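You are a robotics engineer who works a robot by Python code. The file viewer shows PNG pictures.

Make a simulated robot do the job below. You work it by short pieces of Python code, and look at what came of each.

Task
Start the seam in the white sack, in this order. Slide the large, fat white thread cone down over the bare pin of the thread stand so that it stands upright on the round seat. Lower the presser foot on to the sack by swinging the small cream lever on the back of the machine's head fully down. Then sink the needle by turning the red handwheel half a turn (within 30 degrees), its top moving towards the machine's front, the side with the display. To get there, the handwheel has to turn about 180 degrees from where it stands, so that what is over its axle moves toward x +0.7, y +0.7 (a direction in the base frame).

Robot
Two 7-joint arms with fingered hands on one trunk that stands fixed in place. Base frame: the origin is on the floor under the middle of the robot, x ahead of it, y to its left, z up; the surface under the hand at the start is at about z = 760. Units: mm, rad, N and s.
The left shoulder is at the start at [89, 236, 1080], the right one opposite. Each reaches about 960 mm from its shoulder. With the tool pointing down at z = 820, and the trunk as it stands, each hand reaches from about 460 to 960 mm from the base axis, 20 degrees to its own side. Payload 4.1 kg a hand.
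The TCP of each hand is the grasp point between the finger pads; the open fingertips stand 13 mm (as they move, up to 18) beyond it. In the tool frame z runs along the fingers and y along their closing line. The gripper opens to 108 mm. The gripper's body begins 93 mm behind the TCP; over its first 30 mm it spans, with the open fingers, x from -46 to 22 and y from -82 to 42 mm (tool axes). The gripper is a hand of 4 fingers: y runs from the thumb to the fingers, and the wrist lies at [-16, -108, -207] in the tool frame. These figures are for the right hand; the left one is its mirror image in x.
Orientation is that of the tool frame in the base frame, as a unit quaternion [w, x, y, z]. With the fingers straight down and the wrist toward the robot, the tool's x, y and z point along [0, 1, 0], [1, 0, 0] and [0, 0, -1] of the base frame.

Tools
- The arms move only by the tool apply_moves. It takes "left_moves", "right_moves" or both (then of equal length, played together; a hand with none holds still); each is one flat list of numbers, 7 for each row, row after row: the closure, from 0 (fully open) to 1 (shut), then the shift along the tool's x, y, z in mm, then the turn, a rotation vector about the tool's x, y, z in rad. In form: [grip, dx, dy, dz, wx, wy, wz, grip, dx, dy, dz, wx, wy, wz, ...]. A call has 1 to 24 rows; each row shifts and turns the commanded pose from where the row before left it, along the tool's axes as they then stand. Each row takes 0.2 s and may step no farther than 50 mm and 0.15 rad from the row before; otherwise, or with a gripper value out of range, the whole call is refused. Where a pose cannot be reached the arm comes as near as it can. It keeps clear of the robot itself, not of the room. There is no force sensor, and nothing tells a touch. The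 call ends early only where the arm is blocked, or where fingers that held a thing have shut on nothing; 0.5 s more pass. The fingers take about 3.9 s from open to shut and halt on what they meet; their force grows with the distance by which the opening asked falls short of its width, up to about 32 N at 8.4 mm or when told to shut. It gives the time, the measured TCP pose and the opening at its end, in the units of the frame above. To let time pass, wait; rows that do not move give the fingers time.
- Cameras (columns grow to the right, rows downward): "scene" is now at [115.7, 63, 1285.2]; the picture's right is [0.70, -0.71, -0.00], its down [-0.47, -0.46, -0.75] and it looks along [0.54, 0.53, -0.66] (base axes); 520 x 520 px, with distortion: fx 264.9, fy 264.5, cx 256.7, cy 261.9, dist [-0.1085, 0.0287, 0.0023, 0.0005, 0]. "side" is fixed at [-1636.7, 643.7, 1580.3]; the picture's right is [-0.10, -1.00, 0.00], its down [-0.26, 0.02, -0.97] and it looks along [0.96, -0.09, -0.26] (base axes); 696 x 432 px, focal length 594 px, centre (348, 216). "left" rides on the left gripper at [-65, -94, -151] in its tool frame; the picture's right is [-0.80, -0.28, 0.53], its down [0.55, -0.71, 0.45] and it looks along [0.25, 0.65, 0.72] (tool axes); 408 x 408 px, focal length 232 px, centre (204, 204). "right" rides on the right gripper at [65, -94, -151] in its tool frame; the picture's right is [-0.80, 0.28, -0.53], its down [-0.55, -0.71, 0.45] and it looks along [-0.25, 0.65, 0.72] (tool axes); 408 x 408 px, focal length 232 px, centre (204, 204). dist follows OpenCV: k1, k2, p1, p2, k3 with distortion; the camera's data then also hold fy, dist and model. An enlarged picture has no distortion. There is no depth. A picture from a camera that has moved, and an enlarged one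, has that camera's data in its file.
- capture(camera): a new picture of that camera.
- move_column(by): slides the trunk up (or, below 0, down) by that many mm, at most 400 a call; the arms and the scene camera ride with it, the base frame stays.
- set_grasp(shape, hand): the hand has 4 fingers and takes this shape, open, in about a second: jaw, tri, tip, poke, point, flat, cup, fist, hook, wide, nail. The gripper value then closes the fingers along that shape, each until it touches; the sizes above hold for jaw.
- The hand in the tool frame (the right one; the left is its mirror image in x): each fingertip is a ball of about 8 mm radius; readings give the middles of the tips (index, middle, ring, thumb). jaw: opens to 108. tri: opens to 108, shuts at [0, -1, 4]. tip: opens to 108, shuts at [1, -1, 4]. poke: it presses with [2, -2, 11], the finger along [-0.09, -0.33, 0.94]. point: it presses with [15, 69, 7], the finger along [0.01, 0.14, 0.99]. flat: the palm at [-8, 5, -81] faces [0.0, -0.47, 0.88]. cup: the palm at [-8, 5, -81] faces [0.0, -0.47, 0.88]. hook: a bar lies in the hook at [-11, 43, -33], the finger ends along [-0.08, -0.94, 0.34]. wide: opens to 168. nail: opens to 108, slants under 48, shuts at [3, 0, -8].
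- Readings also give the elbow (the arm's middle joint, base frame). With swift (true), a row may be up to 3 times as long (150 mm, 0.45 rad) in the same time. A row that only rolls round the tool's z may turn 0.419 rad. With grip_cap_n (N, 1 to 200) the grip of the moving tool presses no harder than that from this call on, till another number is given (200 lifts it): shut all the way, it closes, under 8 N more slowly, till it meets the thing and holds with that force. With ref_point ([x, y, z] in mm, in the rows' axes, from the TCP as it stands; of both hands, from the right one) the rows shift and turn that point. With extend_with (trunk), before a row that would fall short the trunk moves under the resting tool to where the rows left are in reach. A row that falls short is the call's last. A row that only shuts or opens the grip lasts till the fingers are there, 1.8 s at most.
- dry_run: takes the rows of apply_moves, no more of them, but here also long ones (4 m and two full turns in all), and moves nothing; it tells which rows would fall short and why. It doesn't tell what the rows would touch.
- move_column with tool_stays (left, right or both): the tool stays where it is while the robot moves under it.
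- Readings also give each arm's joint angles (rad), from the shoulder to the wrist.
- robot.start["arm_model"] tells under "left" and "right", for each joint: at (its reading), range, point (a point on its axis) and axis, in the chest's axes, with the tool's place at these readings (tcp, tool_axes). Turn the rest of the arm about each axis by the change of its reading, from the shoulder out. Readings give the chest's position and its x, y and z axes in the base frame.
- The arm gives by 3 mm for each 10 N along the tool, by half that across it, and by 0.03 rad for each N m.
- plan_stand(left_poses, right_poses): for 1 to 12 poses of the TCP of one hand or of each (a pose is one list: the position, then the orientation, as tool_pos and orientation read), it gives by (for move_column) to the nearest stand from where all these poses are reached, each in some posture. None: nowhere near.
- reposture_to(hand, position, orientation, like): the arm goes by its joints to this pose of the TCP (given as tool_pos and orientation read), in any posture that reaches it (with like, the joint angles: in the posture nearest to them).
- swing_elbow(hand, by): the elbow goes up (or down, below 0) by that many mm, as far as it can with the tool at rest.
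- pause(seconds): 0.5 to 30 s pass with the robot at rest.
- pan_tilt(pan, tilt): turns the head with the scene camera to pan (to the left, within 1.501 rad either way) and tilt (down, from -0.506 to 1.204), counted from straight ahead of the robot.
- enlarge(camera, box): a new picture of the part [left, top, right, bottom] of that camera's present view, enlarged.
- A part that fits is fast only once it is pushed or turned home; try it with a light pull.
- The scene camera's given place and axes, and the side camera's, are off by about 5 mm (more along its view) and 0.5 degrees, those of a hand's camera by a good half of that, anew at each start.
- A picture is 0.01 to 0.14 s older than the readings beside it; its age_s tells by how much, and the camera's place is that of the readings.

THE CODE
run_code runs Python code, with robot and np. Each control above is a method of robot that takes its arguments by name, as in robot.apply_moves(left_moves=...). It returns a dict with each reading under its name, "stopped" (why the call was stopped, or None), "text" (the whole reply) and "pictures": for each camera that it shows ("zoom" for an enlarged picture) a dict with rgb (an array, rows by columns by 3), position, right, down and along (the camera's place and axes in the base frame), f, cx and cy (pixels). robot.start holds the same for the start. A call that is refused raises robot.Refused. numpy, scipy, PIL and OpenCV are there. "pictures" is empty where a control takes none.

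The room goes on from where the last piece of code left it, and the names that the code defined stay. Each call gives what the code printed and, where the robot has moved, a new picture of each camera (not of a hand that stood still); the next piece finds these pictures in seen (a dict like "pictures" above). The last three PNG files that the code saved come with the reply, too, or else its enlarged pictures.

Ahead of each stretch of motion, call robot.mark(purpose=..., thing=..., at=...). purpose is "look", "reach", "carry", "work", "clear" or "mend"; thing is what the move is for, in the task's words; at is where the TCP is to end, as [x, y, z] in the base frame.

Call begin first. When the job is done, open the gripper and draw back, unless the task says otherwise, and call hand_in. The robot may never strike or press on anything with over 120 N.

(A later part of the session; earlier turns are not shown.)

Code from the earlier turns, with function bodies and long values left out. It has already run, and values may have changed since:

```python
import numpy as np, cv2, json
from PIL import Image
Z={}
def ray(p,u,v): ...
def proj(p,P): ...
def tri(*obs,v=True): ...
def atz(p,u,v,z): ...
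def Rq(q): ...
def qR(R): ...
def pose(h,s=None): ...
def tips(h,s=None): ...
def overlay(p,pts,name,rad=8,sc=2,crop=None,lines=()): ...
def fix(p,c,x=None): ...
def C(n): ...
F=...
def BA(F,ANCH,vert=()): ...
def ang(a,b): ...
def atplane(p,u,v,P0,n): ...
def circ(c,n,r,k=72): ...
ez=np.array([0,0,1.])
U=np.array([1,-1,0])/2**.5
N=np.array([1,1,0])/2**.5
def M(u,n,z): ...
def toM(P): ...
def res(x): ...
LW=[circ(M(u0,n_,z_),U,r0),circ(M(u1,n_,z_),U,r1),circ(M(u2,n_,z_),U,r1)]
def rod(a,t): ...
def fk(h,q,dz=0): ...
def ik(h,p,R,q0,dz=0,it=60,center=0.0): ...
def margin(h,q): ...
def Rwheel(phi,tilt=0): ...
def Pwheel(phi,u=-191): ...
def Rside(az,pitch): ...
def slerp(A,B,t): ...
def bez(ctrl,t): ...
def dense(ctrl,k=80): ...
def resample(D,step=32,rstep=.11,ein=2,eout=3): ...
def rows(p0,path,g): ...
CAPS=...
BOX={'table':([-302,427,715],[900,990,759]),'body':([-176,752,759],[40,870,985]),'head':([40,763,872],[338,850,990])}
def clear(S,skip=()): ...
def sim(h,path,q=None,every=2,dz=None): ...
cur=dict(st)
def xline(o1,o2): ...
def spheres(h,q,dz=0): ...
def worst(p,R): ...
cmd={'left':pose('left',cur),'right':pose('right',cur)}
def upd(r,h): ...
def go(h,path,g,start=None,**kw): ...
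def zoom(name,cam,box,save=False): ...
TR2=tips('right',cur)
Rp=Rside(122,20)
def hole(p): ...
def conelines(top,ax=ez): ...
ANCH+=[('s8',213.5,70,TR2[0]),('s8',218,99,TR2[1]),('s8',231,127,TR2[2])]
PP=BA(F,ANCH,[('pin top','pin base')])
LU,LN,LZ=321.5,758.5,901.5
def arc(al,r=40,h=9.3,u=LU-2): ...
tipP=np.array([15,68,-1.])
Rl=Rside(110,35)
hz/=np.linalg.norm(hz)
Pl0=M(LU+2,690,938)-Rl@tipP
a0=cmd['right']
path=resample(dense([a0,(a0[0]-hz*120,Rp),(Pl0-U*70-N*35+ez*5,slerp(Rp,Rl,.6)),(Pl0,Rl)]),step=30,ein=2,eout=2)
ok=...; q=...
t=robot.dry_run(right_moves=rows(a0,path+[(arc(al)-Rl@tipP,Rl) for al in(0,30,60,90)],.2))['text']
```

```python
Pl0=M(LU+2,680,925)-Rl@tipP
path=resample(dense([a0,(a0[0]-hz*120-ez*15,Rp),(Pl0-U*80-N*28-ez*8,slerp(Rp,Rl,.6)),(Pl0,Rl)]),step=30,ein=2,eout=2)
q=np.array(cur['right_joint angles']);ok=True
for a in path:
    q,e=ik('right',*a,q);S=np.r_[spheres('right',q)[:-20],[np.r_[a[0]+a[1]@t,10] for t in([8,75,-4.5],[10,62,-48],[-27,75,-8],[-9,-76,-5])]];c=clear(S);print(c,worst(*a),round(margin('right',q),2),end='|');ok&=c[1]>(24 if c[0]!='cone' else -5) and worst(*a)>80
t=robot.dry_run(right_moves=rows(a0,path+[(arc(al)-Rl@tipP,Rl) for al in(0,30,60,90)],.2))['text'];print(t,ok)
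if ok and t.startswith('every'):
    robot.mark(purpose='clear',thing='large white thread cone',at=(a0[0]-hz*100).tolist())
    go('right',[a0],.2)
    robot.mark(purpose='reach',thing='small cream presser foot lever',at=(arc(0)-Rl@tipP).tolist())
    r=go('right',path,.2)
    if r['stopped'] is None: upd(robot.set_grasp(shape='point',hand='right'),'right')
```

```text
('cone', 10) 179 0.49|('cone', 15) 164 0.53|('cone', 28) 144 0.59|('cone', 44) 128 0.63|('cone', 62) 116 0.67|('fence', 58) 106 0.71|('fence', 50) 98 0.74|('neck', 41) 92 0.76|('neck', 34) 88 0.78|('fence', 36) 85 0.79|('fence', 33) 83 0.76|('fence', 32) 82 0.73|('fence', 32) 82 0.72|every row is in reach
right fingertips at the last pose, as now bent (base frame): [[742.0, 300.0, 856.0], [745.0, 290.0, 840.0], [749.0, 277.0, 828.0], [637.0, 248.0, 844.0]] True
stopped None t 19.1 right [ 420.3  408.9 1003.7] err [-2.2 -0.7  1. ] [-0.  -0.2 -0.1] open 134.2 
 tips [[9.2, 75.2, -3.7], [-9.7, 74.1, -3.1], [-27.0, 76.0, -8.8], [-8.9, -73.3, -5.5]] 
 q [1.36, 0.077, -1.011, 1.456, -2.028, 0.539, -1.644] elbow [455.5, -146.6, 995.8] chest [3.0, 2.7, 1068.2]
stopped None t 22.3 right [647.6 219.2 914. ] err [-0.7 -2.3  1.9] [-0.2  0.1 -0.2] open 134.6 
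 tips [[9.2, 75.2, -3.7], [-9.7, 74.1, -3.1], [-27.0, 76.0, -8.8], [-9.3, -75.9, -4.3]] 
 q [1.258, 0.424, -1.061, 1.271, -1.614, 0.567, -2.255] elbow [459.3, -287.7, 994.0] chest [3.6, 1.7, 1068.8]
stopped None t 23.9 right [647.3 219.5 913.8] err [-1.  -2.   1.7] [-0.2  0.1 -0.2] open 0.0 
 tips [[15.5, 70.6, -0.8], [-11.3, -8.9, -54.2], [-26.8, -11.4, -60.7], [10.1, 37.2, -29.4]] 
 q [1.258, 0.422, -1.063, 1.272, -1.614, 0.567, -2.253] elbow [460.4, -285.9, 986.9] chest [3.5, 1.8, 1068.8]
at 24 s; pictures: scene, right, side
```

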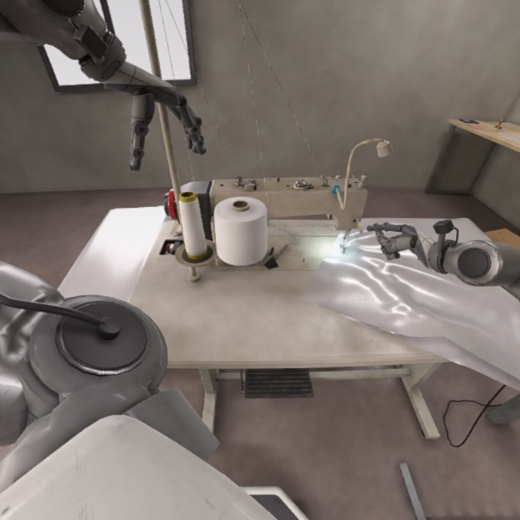

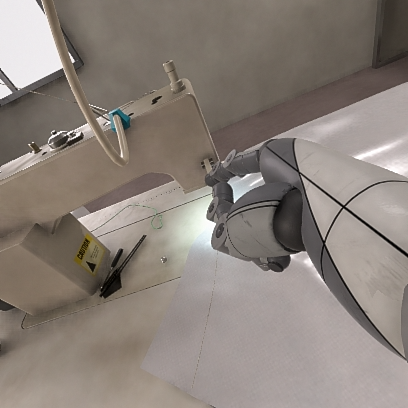

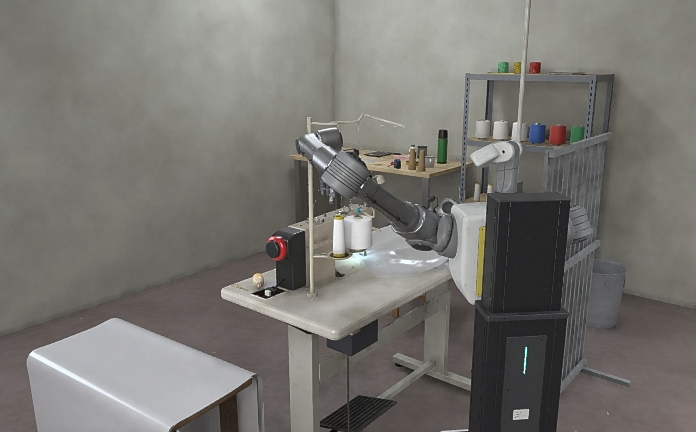

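```python
def leverline(al):
    pts=np.array([(756.8,909.4),(734.2,903.2),(710.3,902.8),(710.7,891),(735.5,891.3),(759.5,897.8)])-[LN,LZ]
    a=np.radians(al);r=-pts[:,0];h=pts[:,1]
    return [np.array([M(u,LN-(x*np.cos(a)+y*np.sin(a)),LZ-x*np.sin(a)+y*np.cos(a)) for x,y in zip(r,h)]) for u in(318.5,)]
zoom('s13','scene',[325,195,405,275]);zoom('d13','side',[325,200,395,272]);zoom('l8','left',[250,60,330,140])
T=tips('right',cur);print(toM(T))
overlay(C('s13'),T,'o1',lines=leverline(0));overlay(C('d13'),T[:1],'o2',lines=conelines(PP['pin base']+ez*122.5));overlay(C('l8'),T[:1],'o3',lines=leverline(0))
```

```text
[[325.092 680.357 926.729]
 [344.742 583.288 935.757]
 [356.545 574.943 926.824]
 [334.872 638.886 938.861]]
at 24 s; pictures: o1.png, o2.png, o3.png
```

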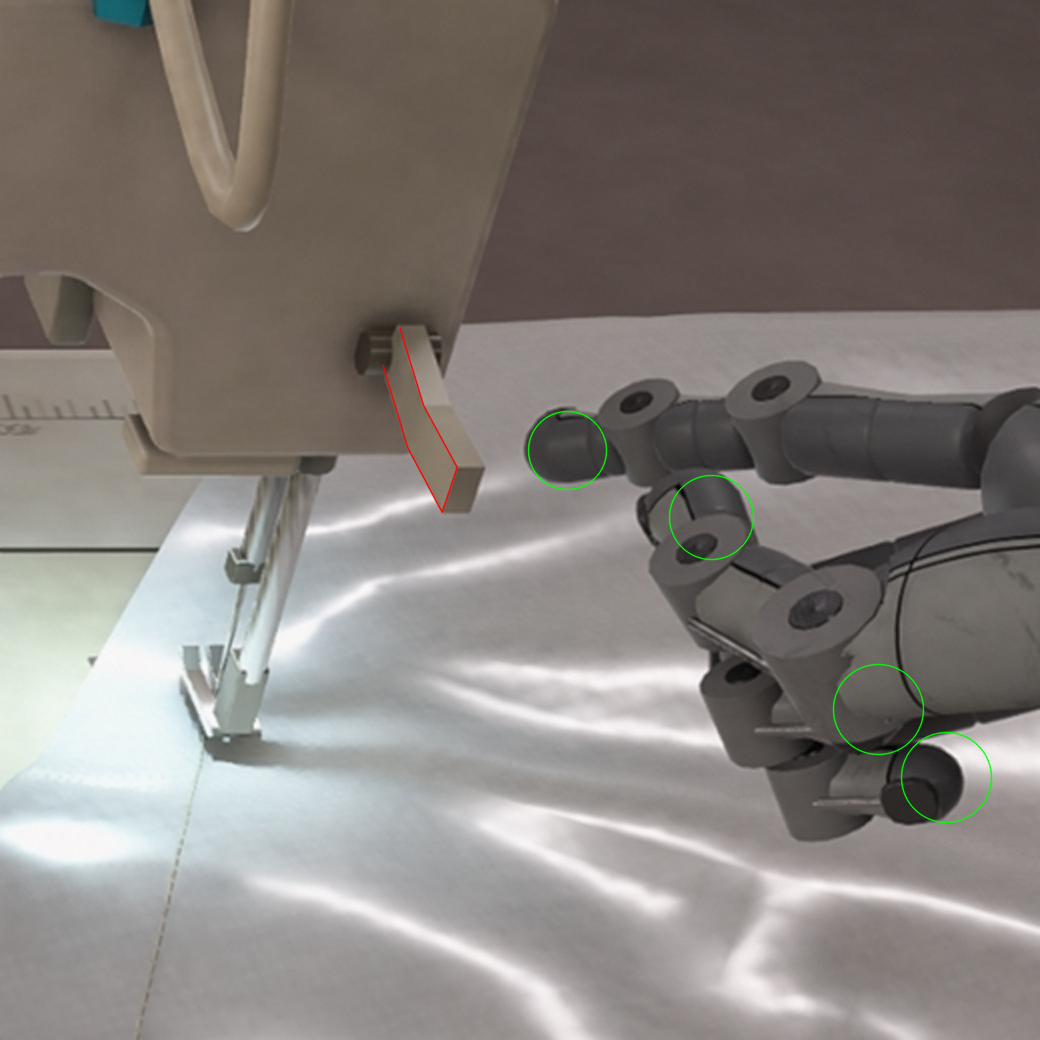

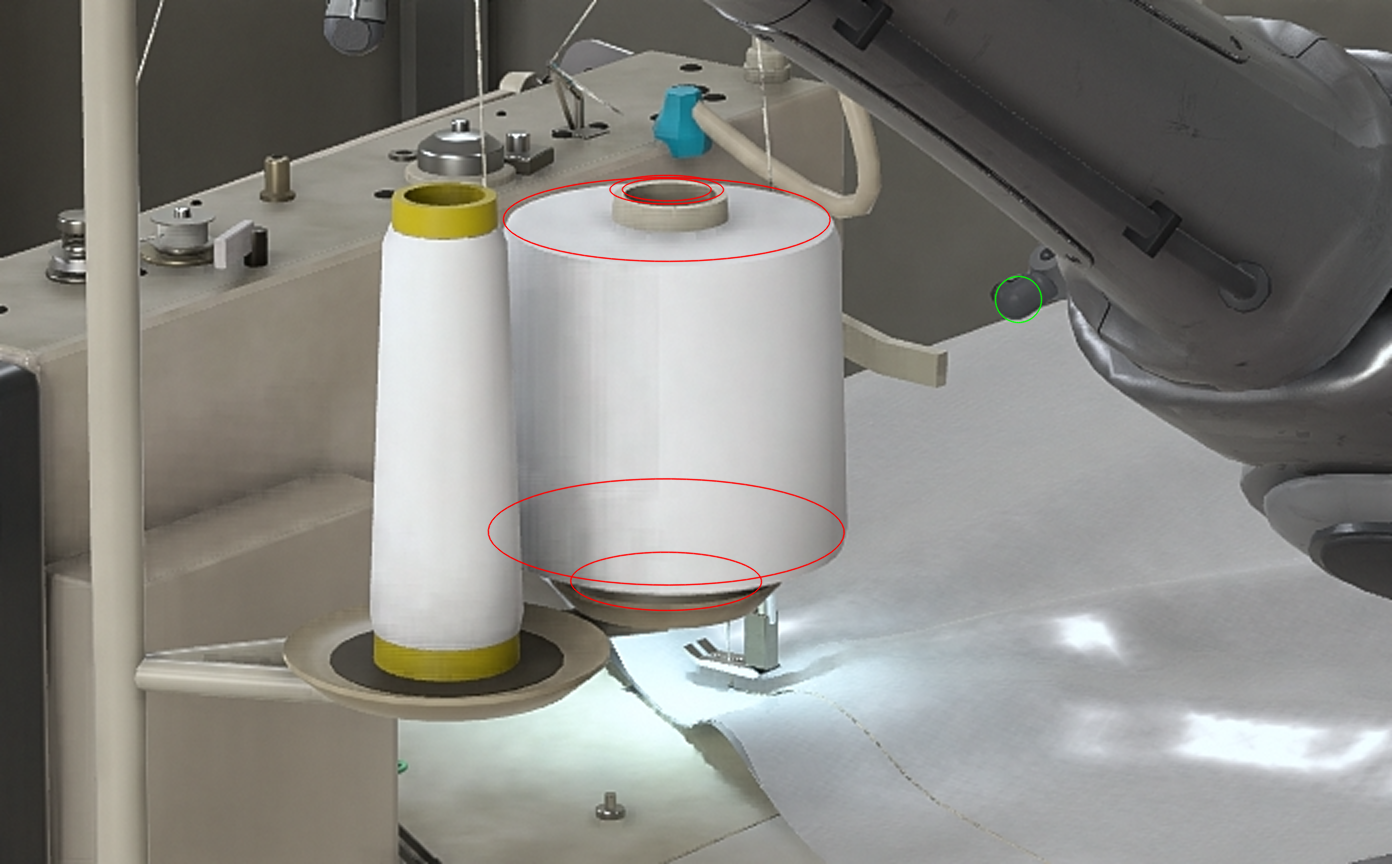

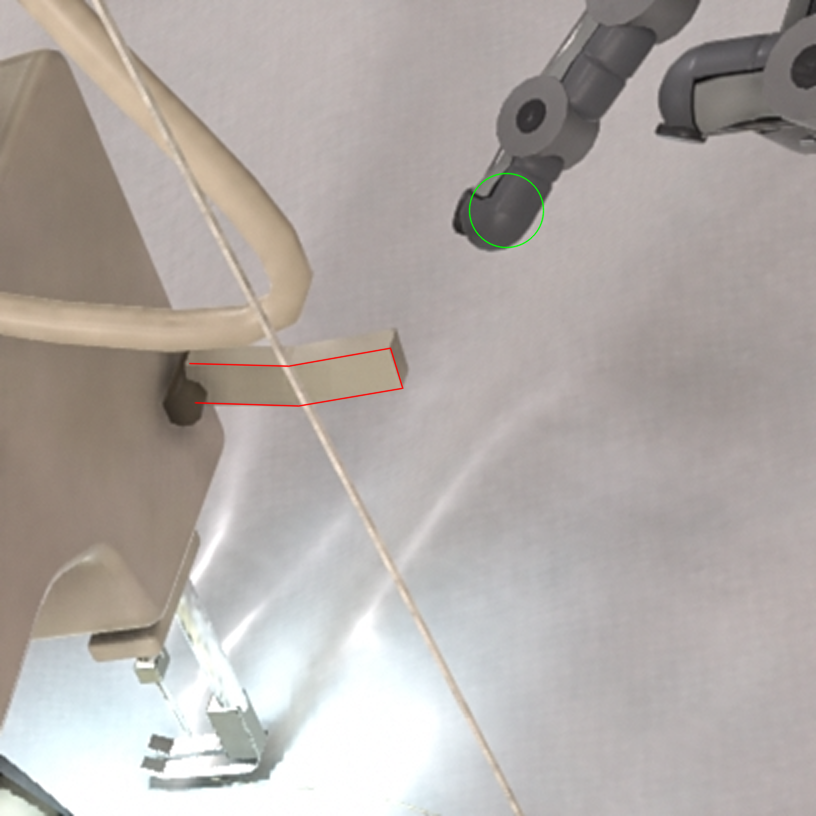

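```python
tipP=np.array([15.5,70.6,0.5]);off=np.array([0.5,0.8,-1.5])
def LP(al,**k): return (arc(al,u=LU-1.5,**k)-Rl@tipP+off,Rl)
path=resample(dense([cmd['right'],(LP(-20)[0]-N*4,Rl),LP(-8)]),step=14,ein=1,eout=1)+[LP(al) for al in(0,8,16,24,32,40,46,50)]
robot.mark(purpose='work',thing='small cream presser foot lever',at=LP(80)[0].tolist())
r=go('right',path,0)
def levshots(k,als):
    zoom('s%d'%k,'scene',[315,195,395,275]);zoom('l%d'%k,'left',[250,70,330,150]);zoom('r%d'%k,'right',[160,100,290,230])
    T=tips('right',cur);print(toM(T[0]));ls=sum([leverline(a) for a in als],[])
    for n,o in(('s','o1'),('l','o2'),('r','o3')): overlay(C(n+str(k)),T[:1],o,lines=ls)
levshots(20,[50,90])
```

```text
stopped None t 26.8 right [675.3 255.  866.5] err [-1.4  0.2  3.6] [ 0.2 -0.2  0.3] open 103.9 
 tips [[13.2, 66.1, 0.3], [-11.2, -8.6, -60.7], [-26.5, -9.8, -67.9], [11.1, 33.7, -30.0]] 
 q [1.206, 0.262, -1.031, 1.026, -1.518, 0.538, -2.519] elbow [450.6, -229.8, 951.9] chest [1.3, 2.0, 1069.4]
[317.756 721.072 877.465]
at 27 s; pictures: scene, right, side, o1.png, o2.png, o3.png
```

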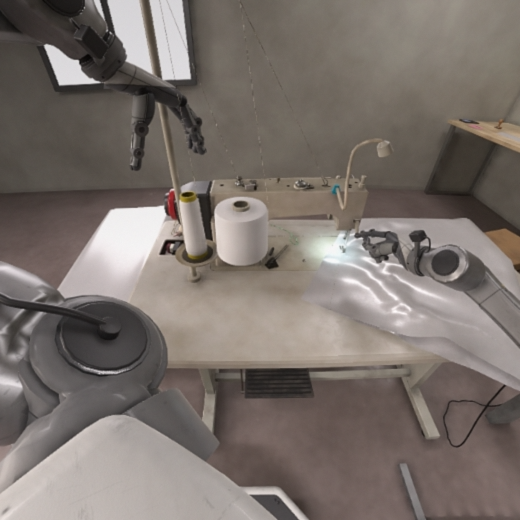

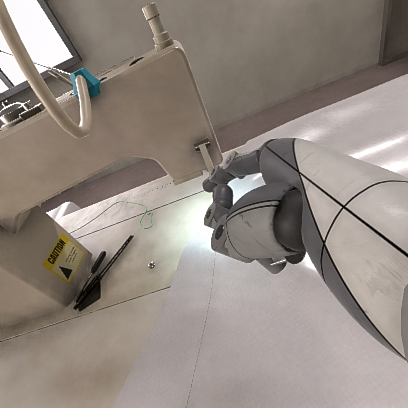

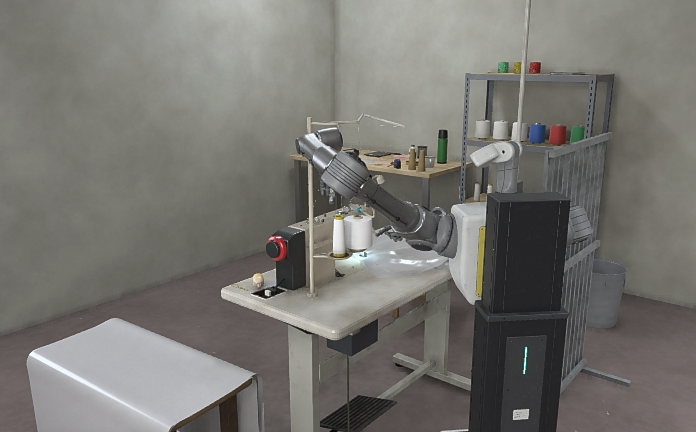

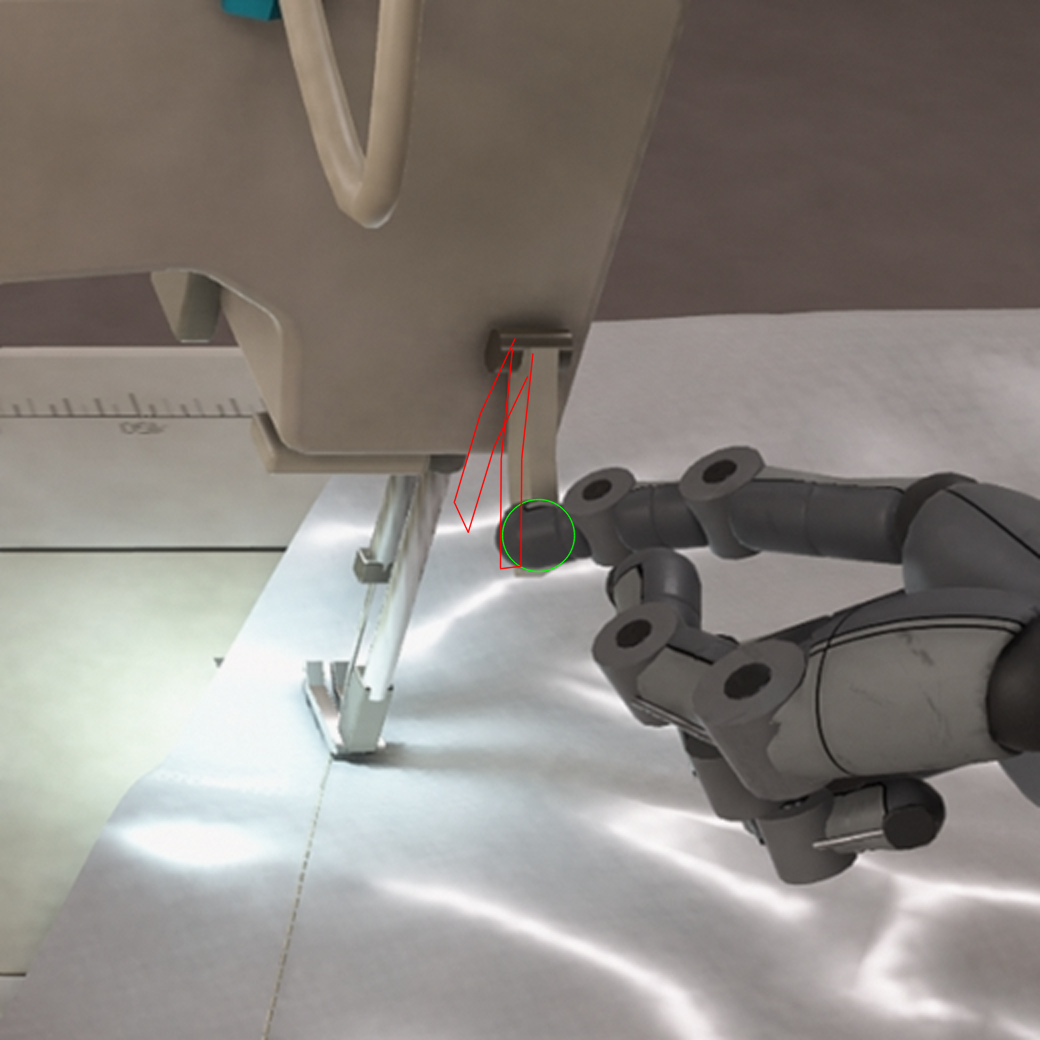

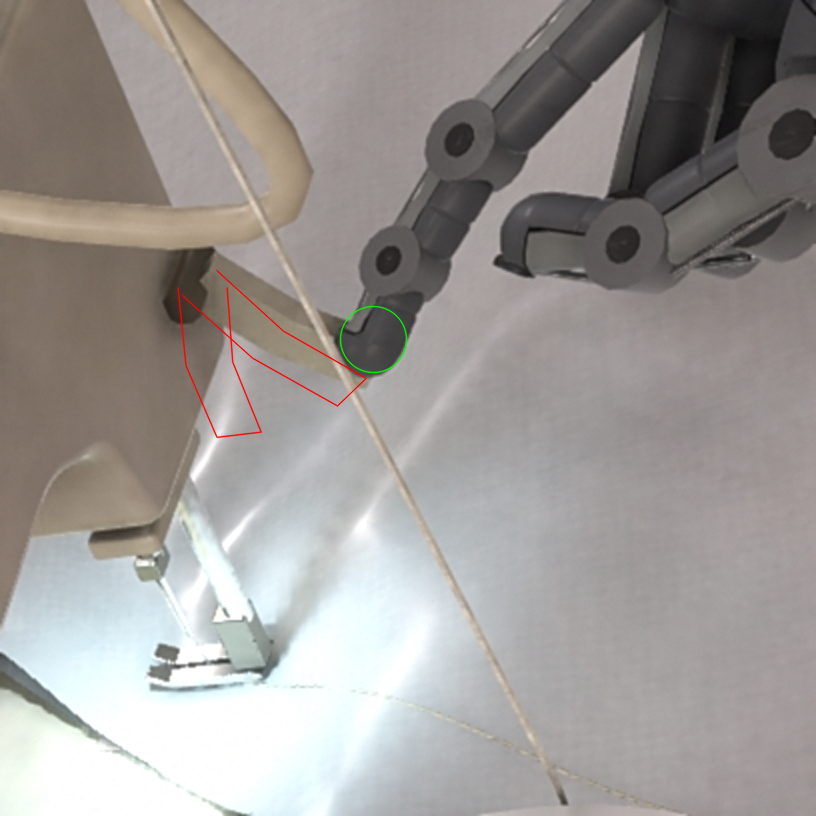

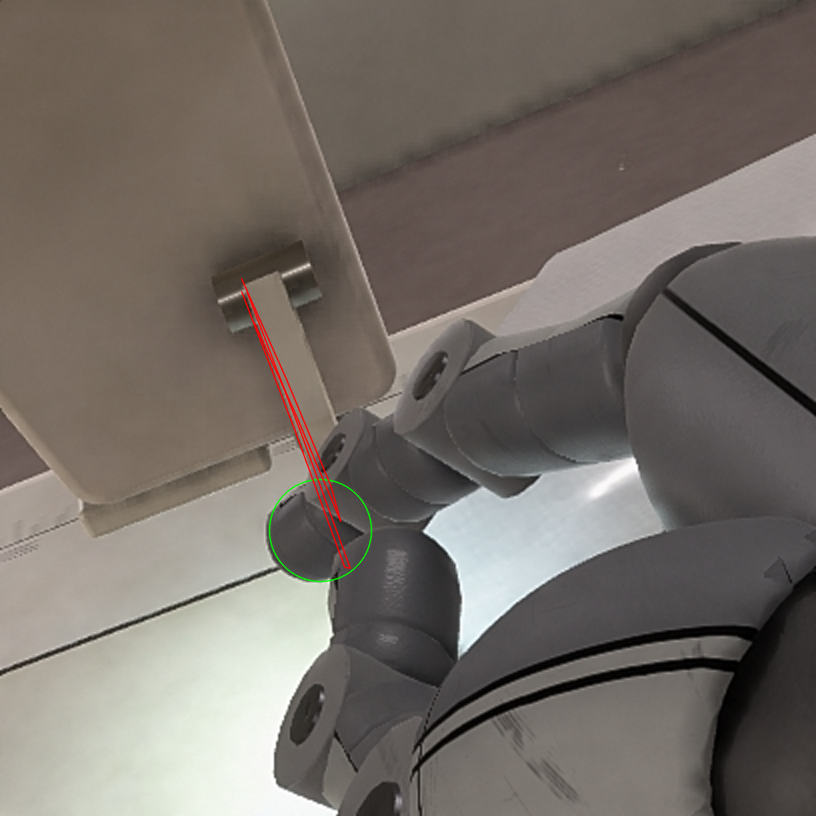

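```python
zoom('d20','side',[325,200,395,272])
def crop(n,box,sc):
    return cv2.resize(np.ascontiguousarray(Z[n]['rgb'][box[1]:box[3],box[0]:box[2]]),None,fx=sc,fy=sc,interpolation=cv2.INTER_CUBIC)
Image.fromarray(np.hstack([crop('d13',[320,295,420,365],7),crop('d20',[320,295,420,365],7)])).save('o1.png')
Image.fromarray(np.hstack([crop('s13',[70,300,170,400],7),crop('s20',[135,300,235,400],7)])).save('o2.png')
overlay(C('l20'),[],'o3',sc=4,crop=[60,100,220,240],lines=leverline(40)+leverline(45))
print(Z['d20']['f']/((M(321,790,770)-Z['d20']['position'])@Z['d20']['along']))
```

```text
1.3867902995890276
at 27 s; pictures: o1.png, o2.png, o3.png
```

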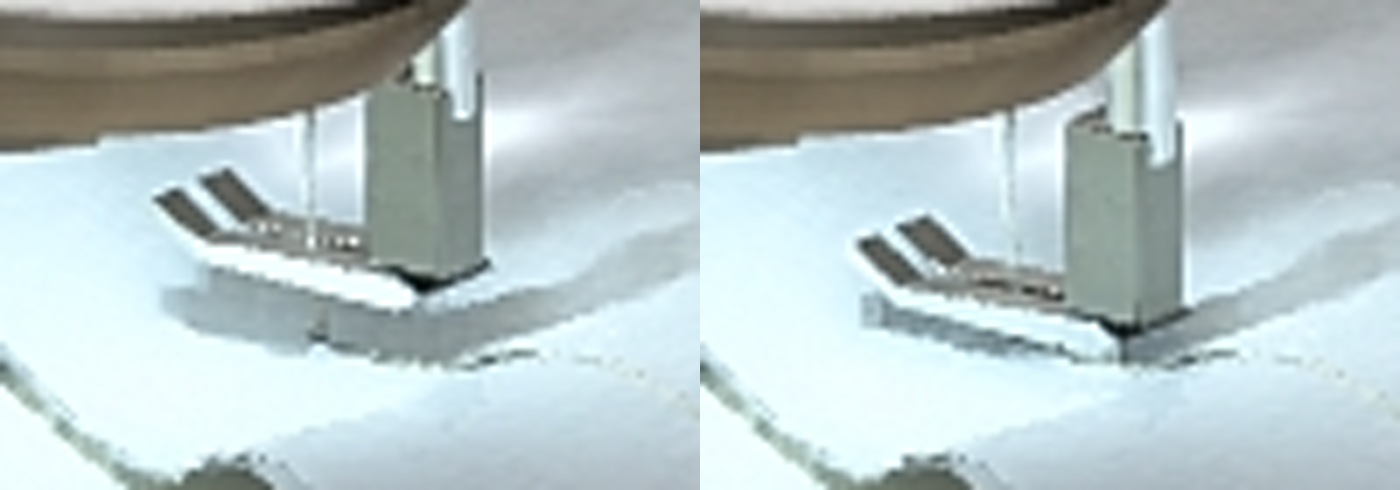

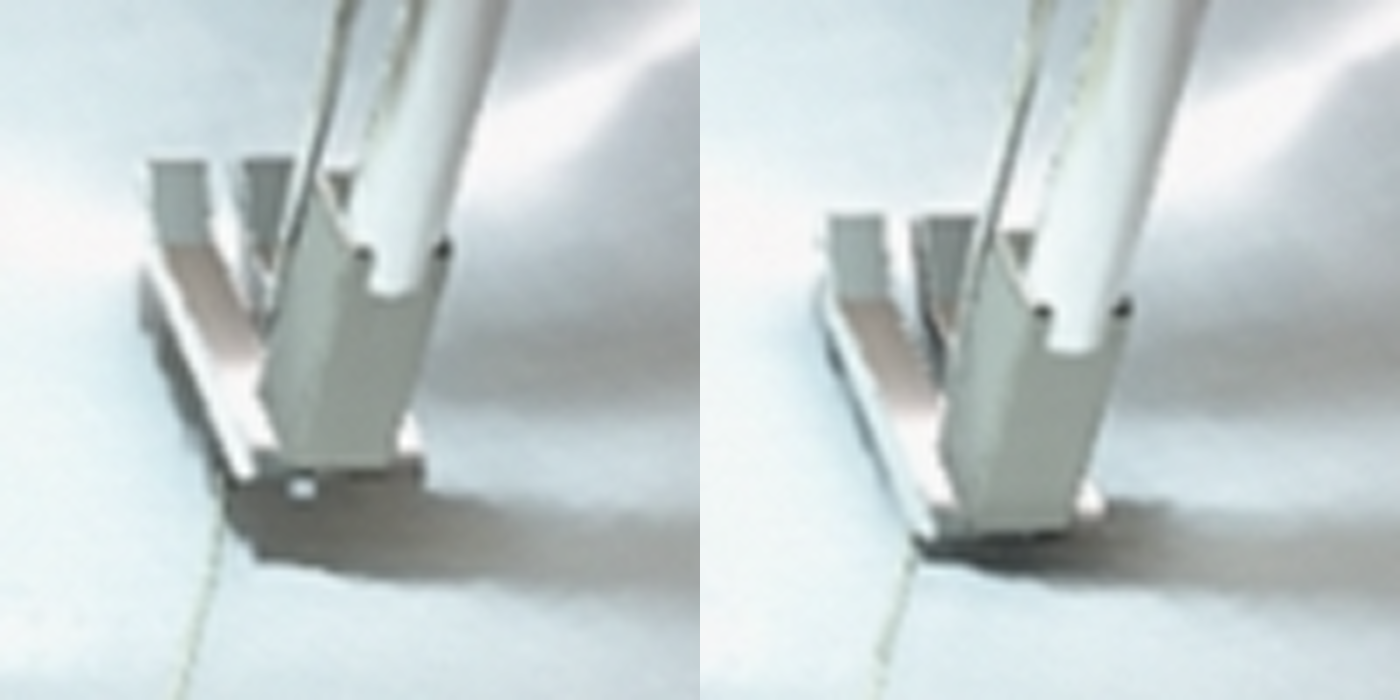

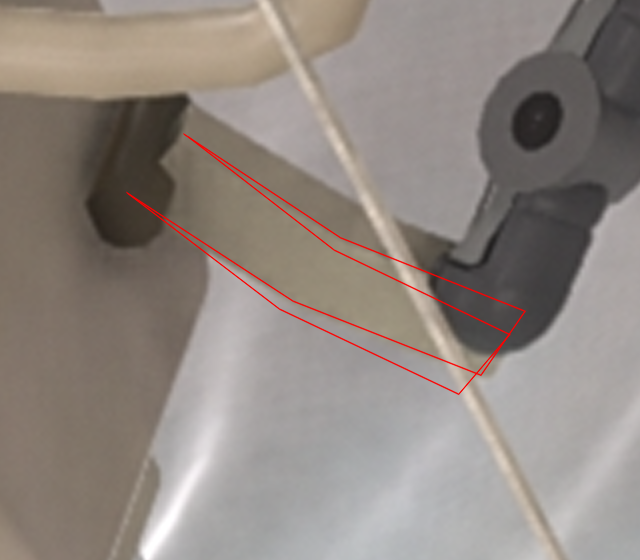

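```python
r=go('right',[LP(al,r=39.5) for al in(56,62,66)],0)
def levshots(k,als):
    zoom('s%d'%k,'scene',[315,195,395,275]);zoom('l%d'%k,'left',[250,70,330,150]);zoom('d%d'%k,'side',[325,200,395,272])
    T=tips('right',cur);print(toM(T[0]));ls=sum([leverline(a) for a in als],[])
    for n,o in(('s','o1'),('l','o2')): overlay(C(n+str(k)),T[:1],o,lines=ls if n=='l' else [])
    Image.fromarray(np.hstack([crop('d%d'%(k-1),[320,295,420,365],7),crop('d%d'%k,[320,295,420,365],7)])).save('o3.png')
levshots(21,[41,57])
```

```text
stopped None t 27.9 right [678.8 259.8 857.2] err [-3.8 -0.8  1.9] [ 0.  -0.1  0.2] open 103.9 
 tips [[13.2, 66.1, 0.3], [-11.2, -8.6, -60.7], [-26.5, -9.8, -67.9], [11.1, 33.7, -30.0]] 
 q [1.197, 0.23, -1.019, 0.976, -1.494, 0.541, -2.576] elbow [448.9, -220.3, 950.5] chest [1.2, 2.1, 1069.4]
[316.876 726.955 868.007]
at 28 s; pictures: scene, right, side, o1.png, o2.png, o3.png
```

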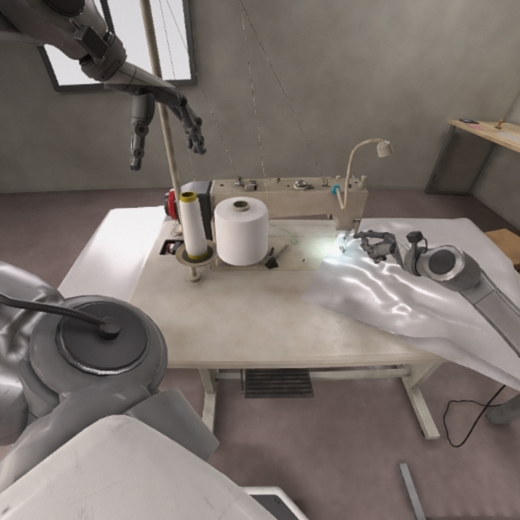

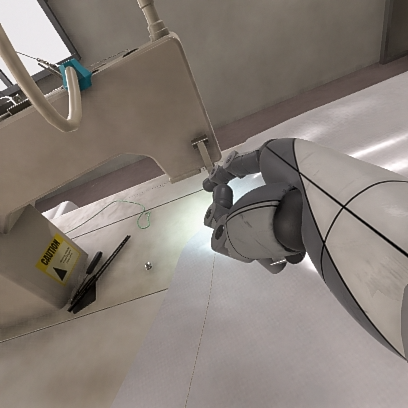

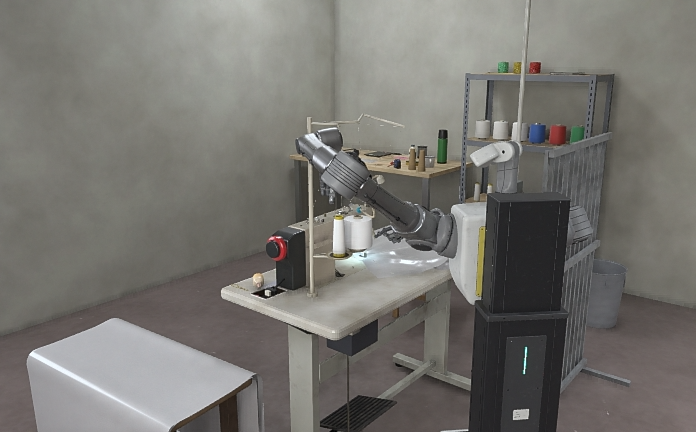

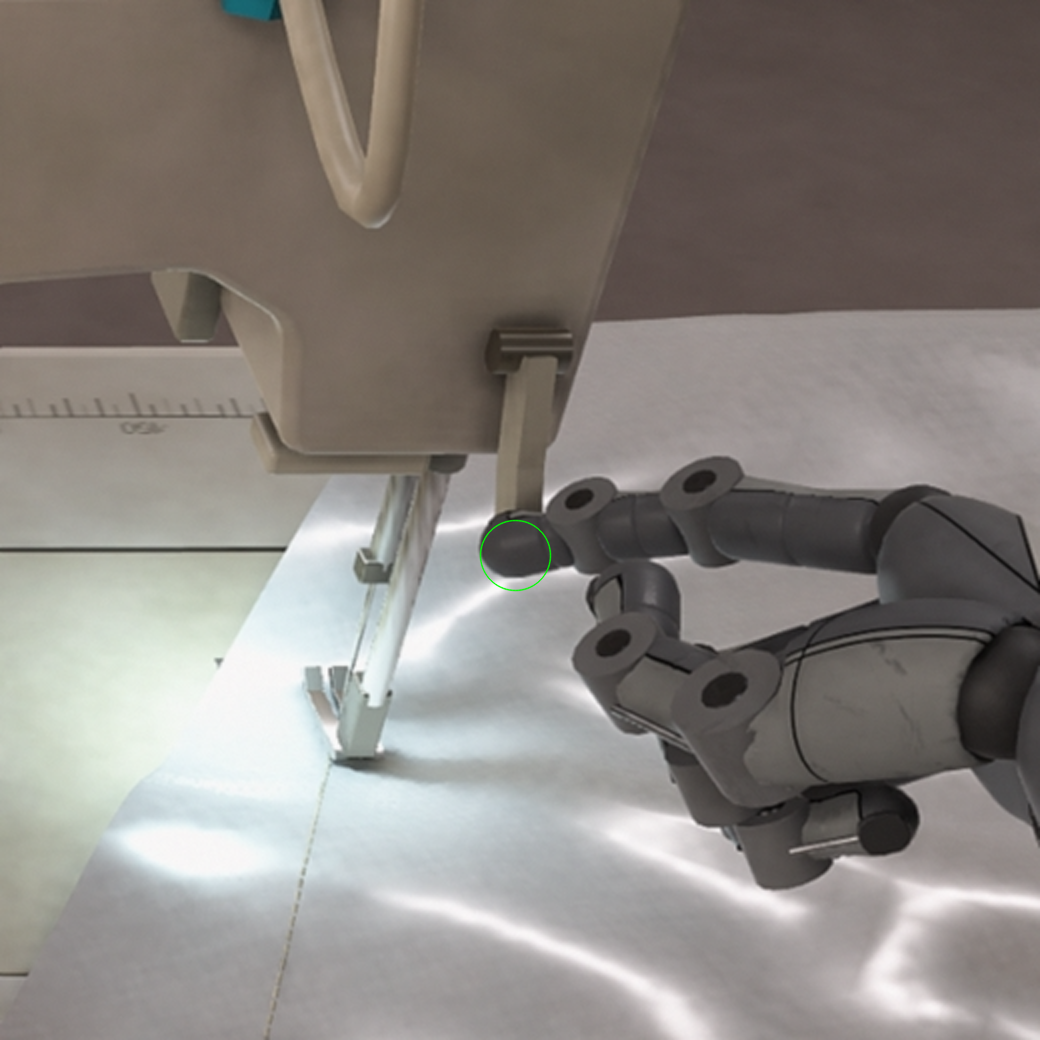

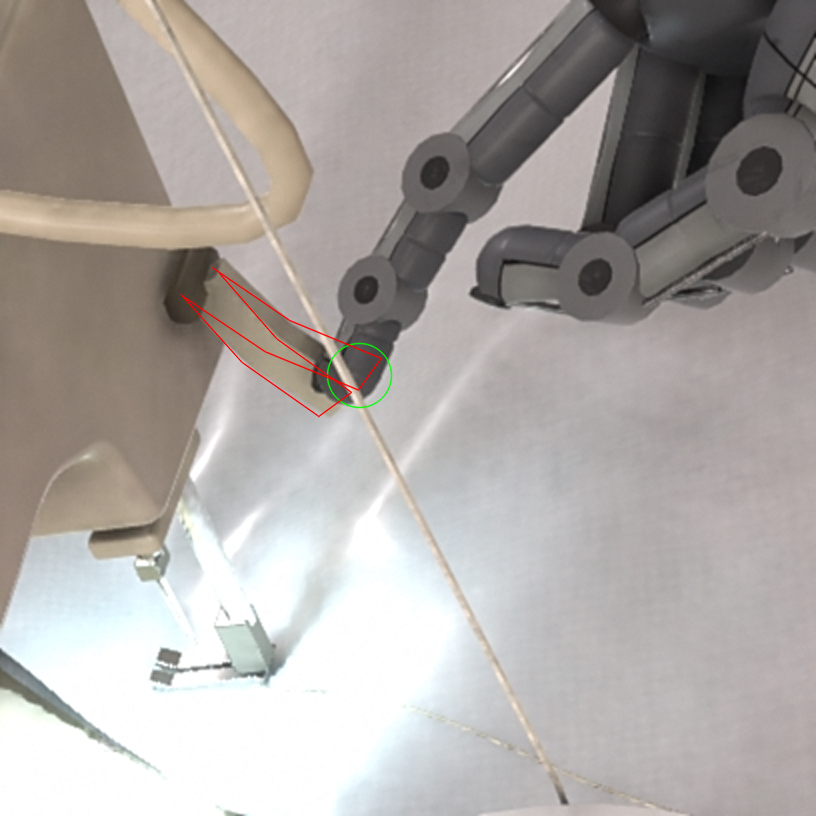

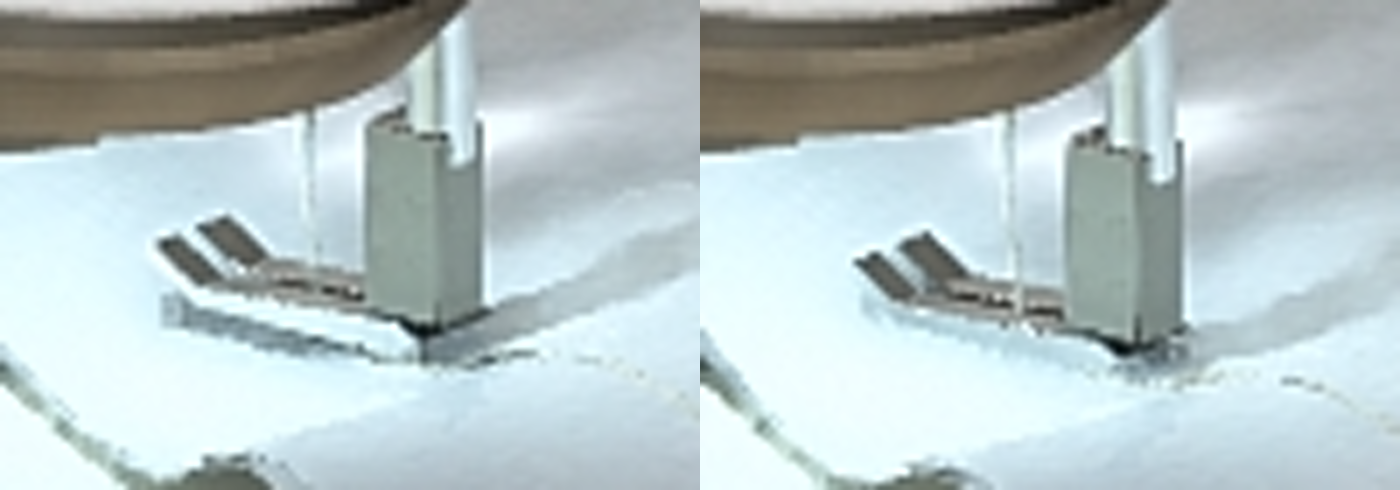

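```python
r=go('right',[LP(al,r=38.5) for al in(72,78)],0)
levshots(22,[55,68])
```

```text
stopped None t 28.6 right [685.1 267.2 853.5] err [-2.8  1.3  1.6] [-0.1  0.1  0.3] open 103.9 
 tips [[14.1, 67.7, -0.6], [-11.2, -8.6, -60.7], [-26.5, -9.8, -67.9], [11.1, 33.7, -30.0]] 
 q [1.199, 0.202, -1.007, 0.927, -1.477, 0.546, -2.616] elbow [448.2, -212.7, 944.9] chest [1.6, 2.1, 1069.3]
[316.849 738.089 865.294]
at 29 s; pictures: scene, right, side, o1.png, o2.png, o3.png
```

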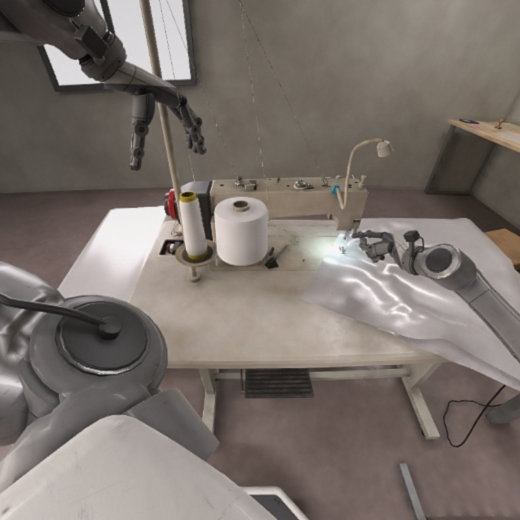

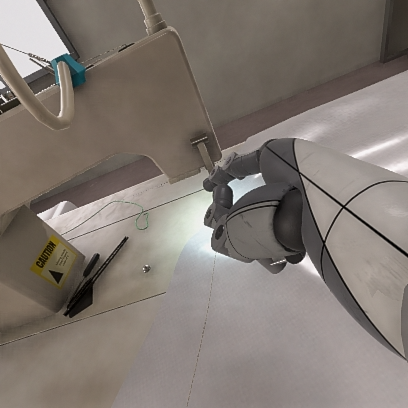

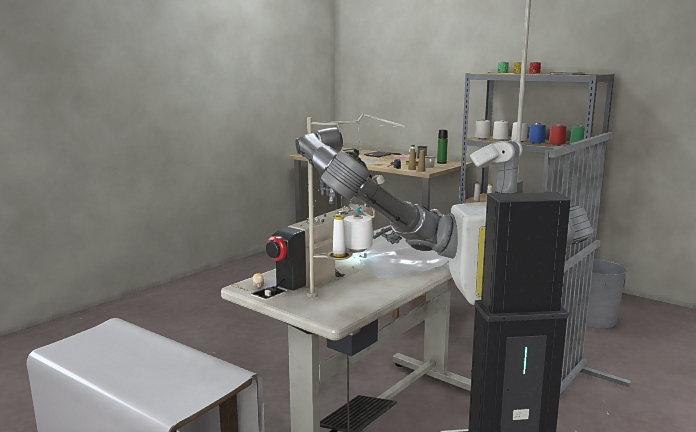

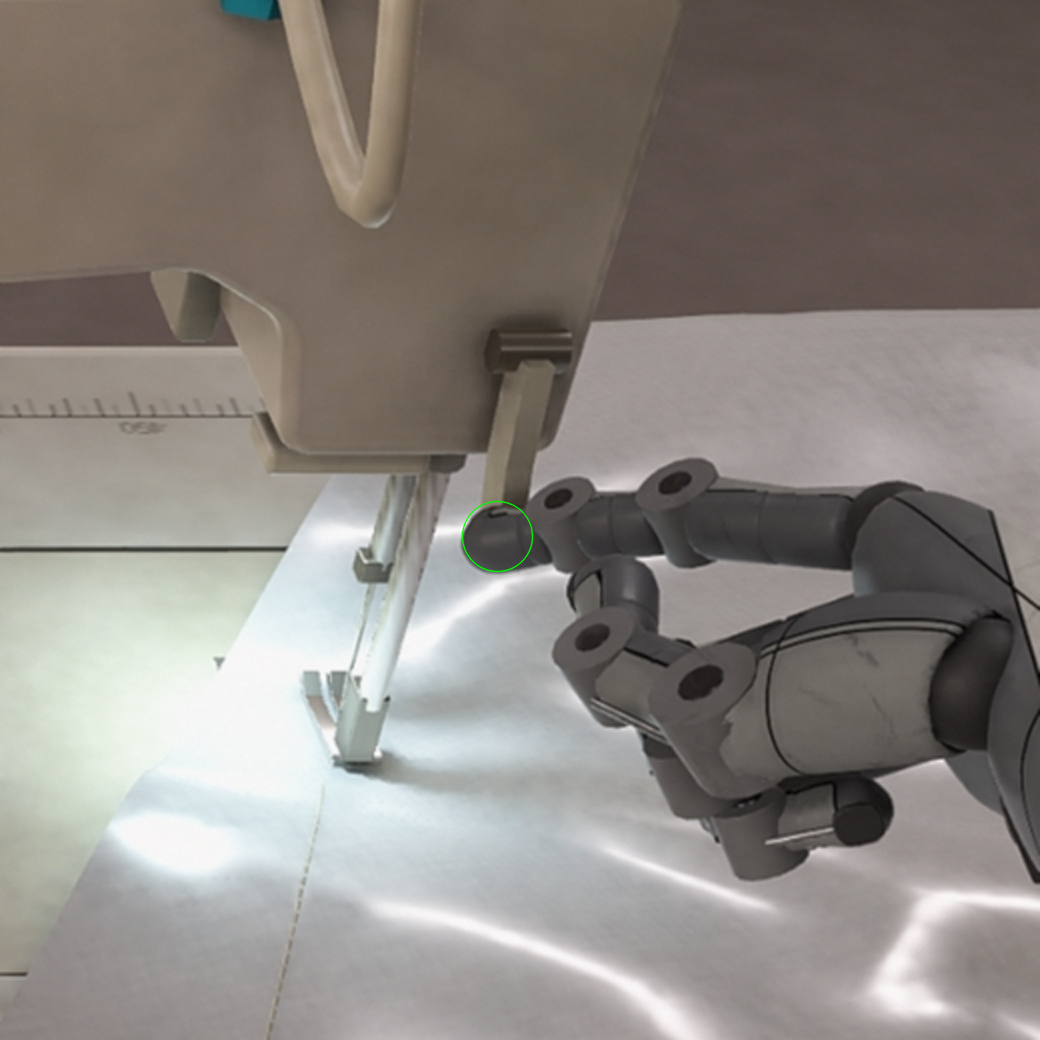

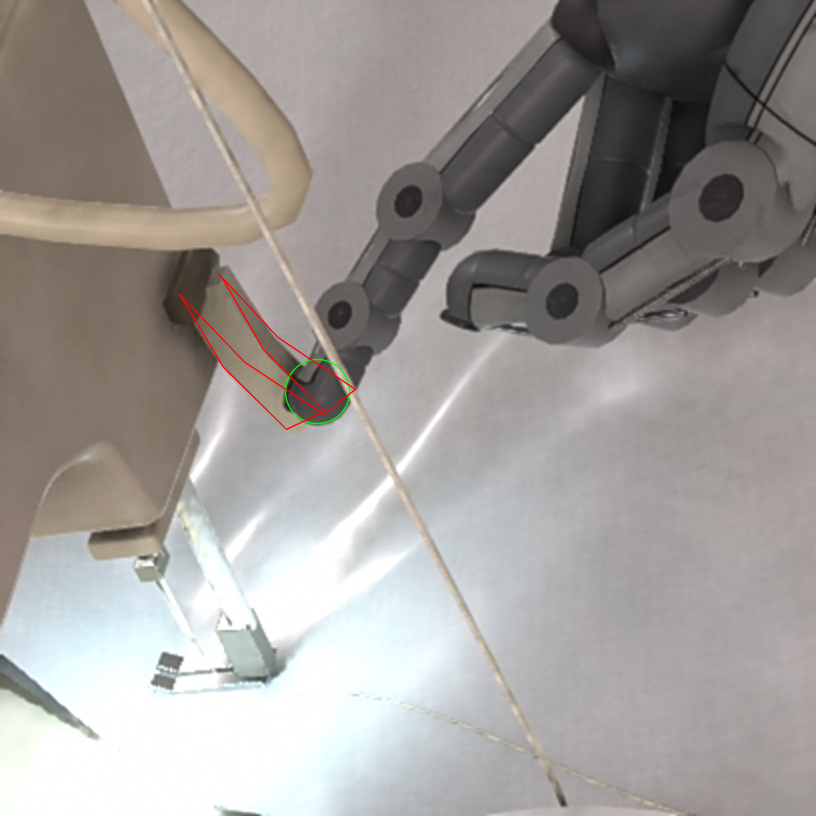

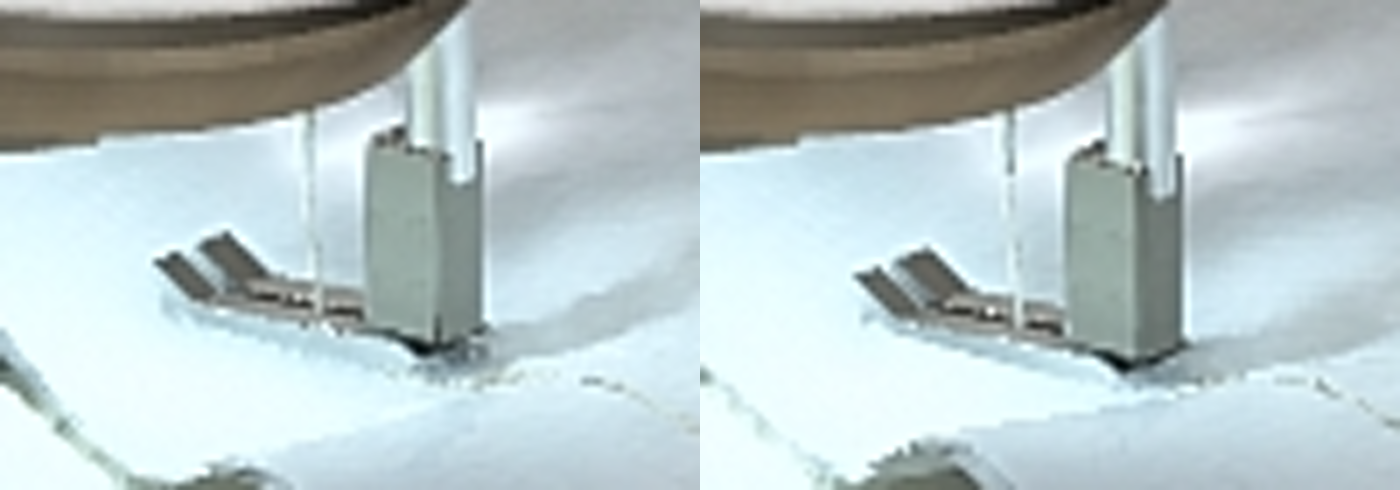

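```python
off=off+U*1.0
r=go('right',[LP(al,r=38) for al in(84,89)],0)
levshots(23,[68,79])
```

```text
stopped None t 29.8 right [690.8 267.8 852.6] err [-2.8 -2.4  2.8] [ 0.  -0.3 -0.2] open 103.9 
 tips [[14.2, 62.1, 2.0], [-11.2, -8.6, -60.7], [-26.5, -9.8, -67.9], [11.1, 33.7, -30.0]] 
 q [1.201, 0.182, -0.997, 0.888, -1.463, 0.543, -2.653] elbow [445.6, -204.0, 947.3] chest [1.7, 1.7, 1069.1]
[316.611 738.155 863.408]
at 30 s; pictures: scene, right, side, o1.png, o2.png, o3.png
```

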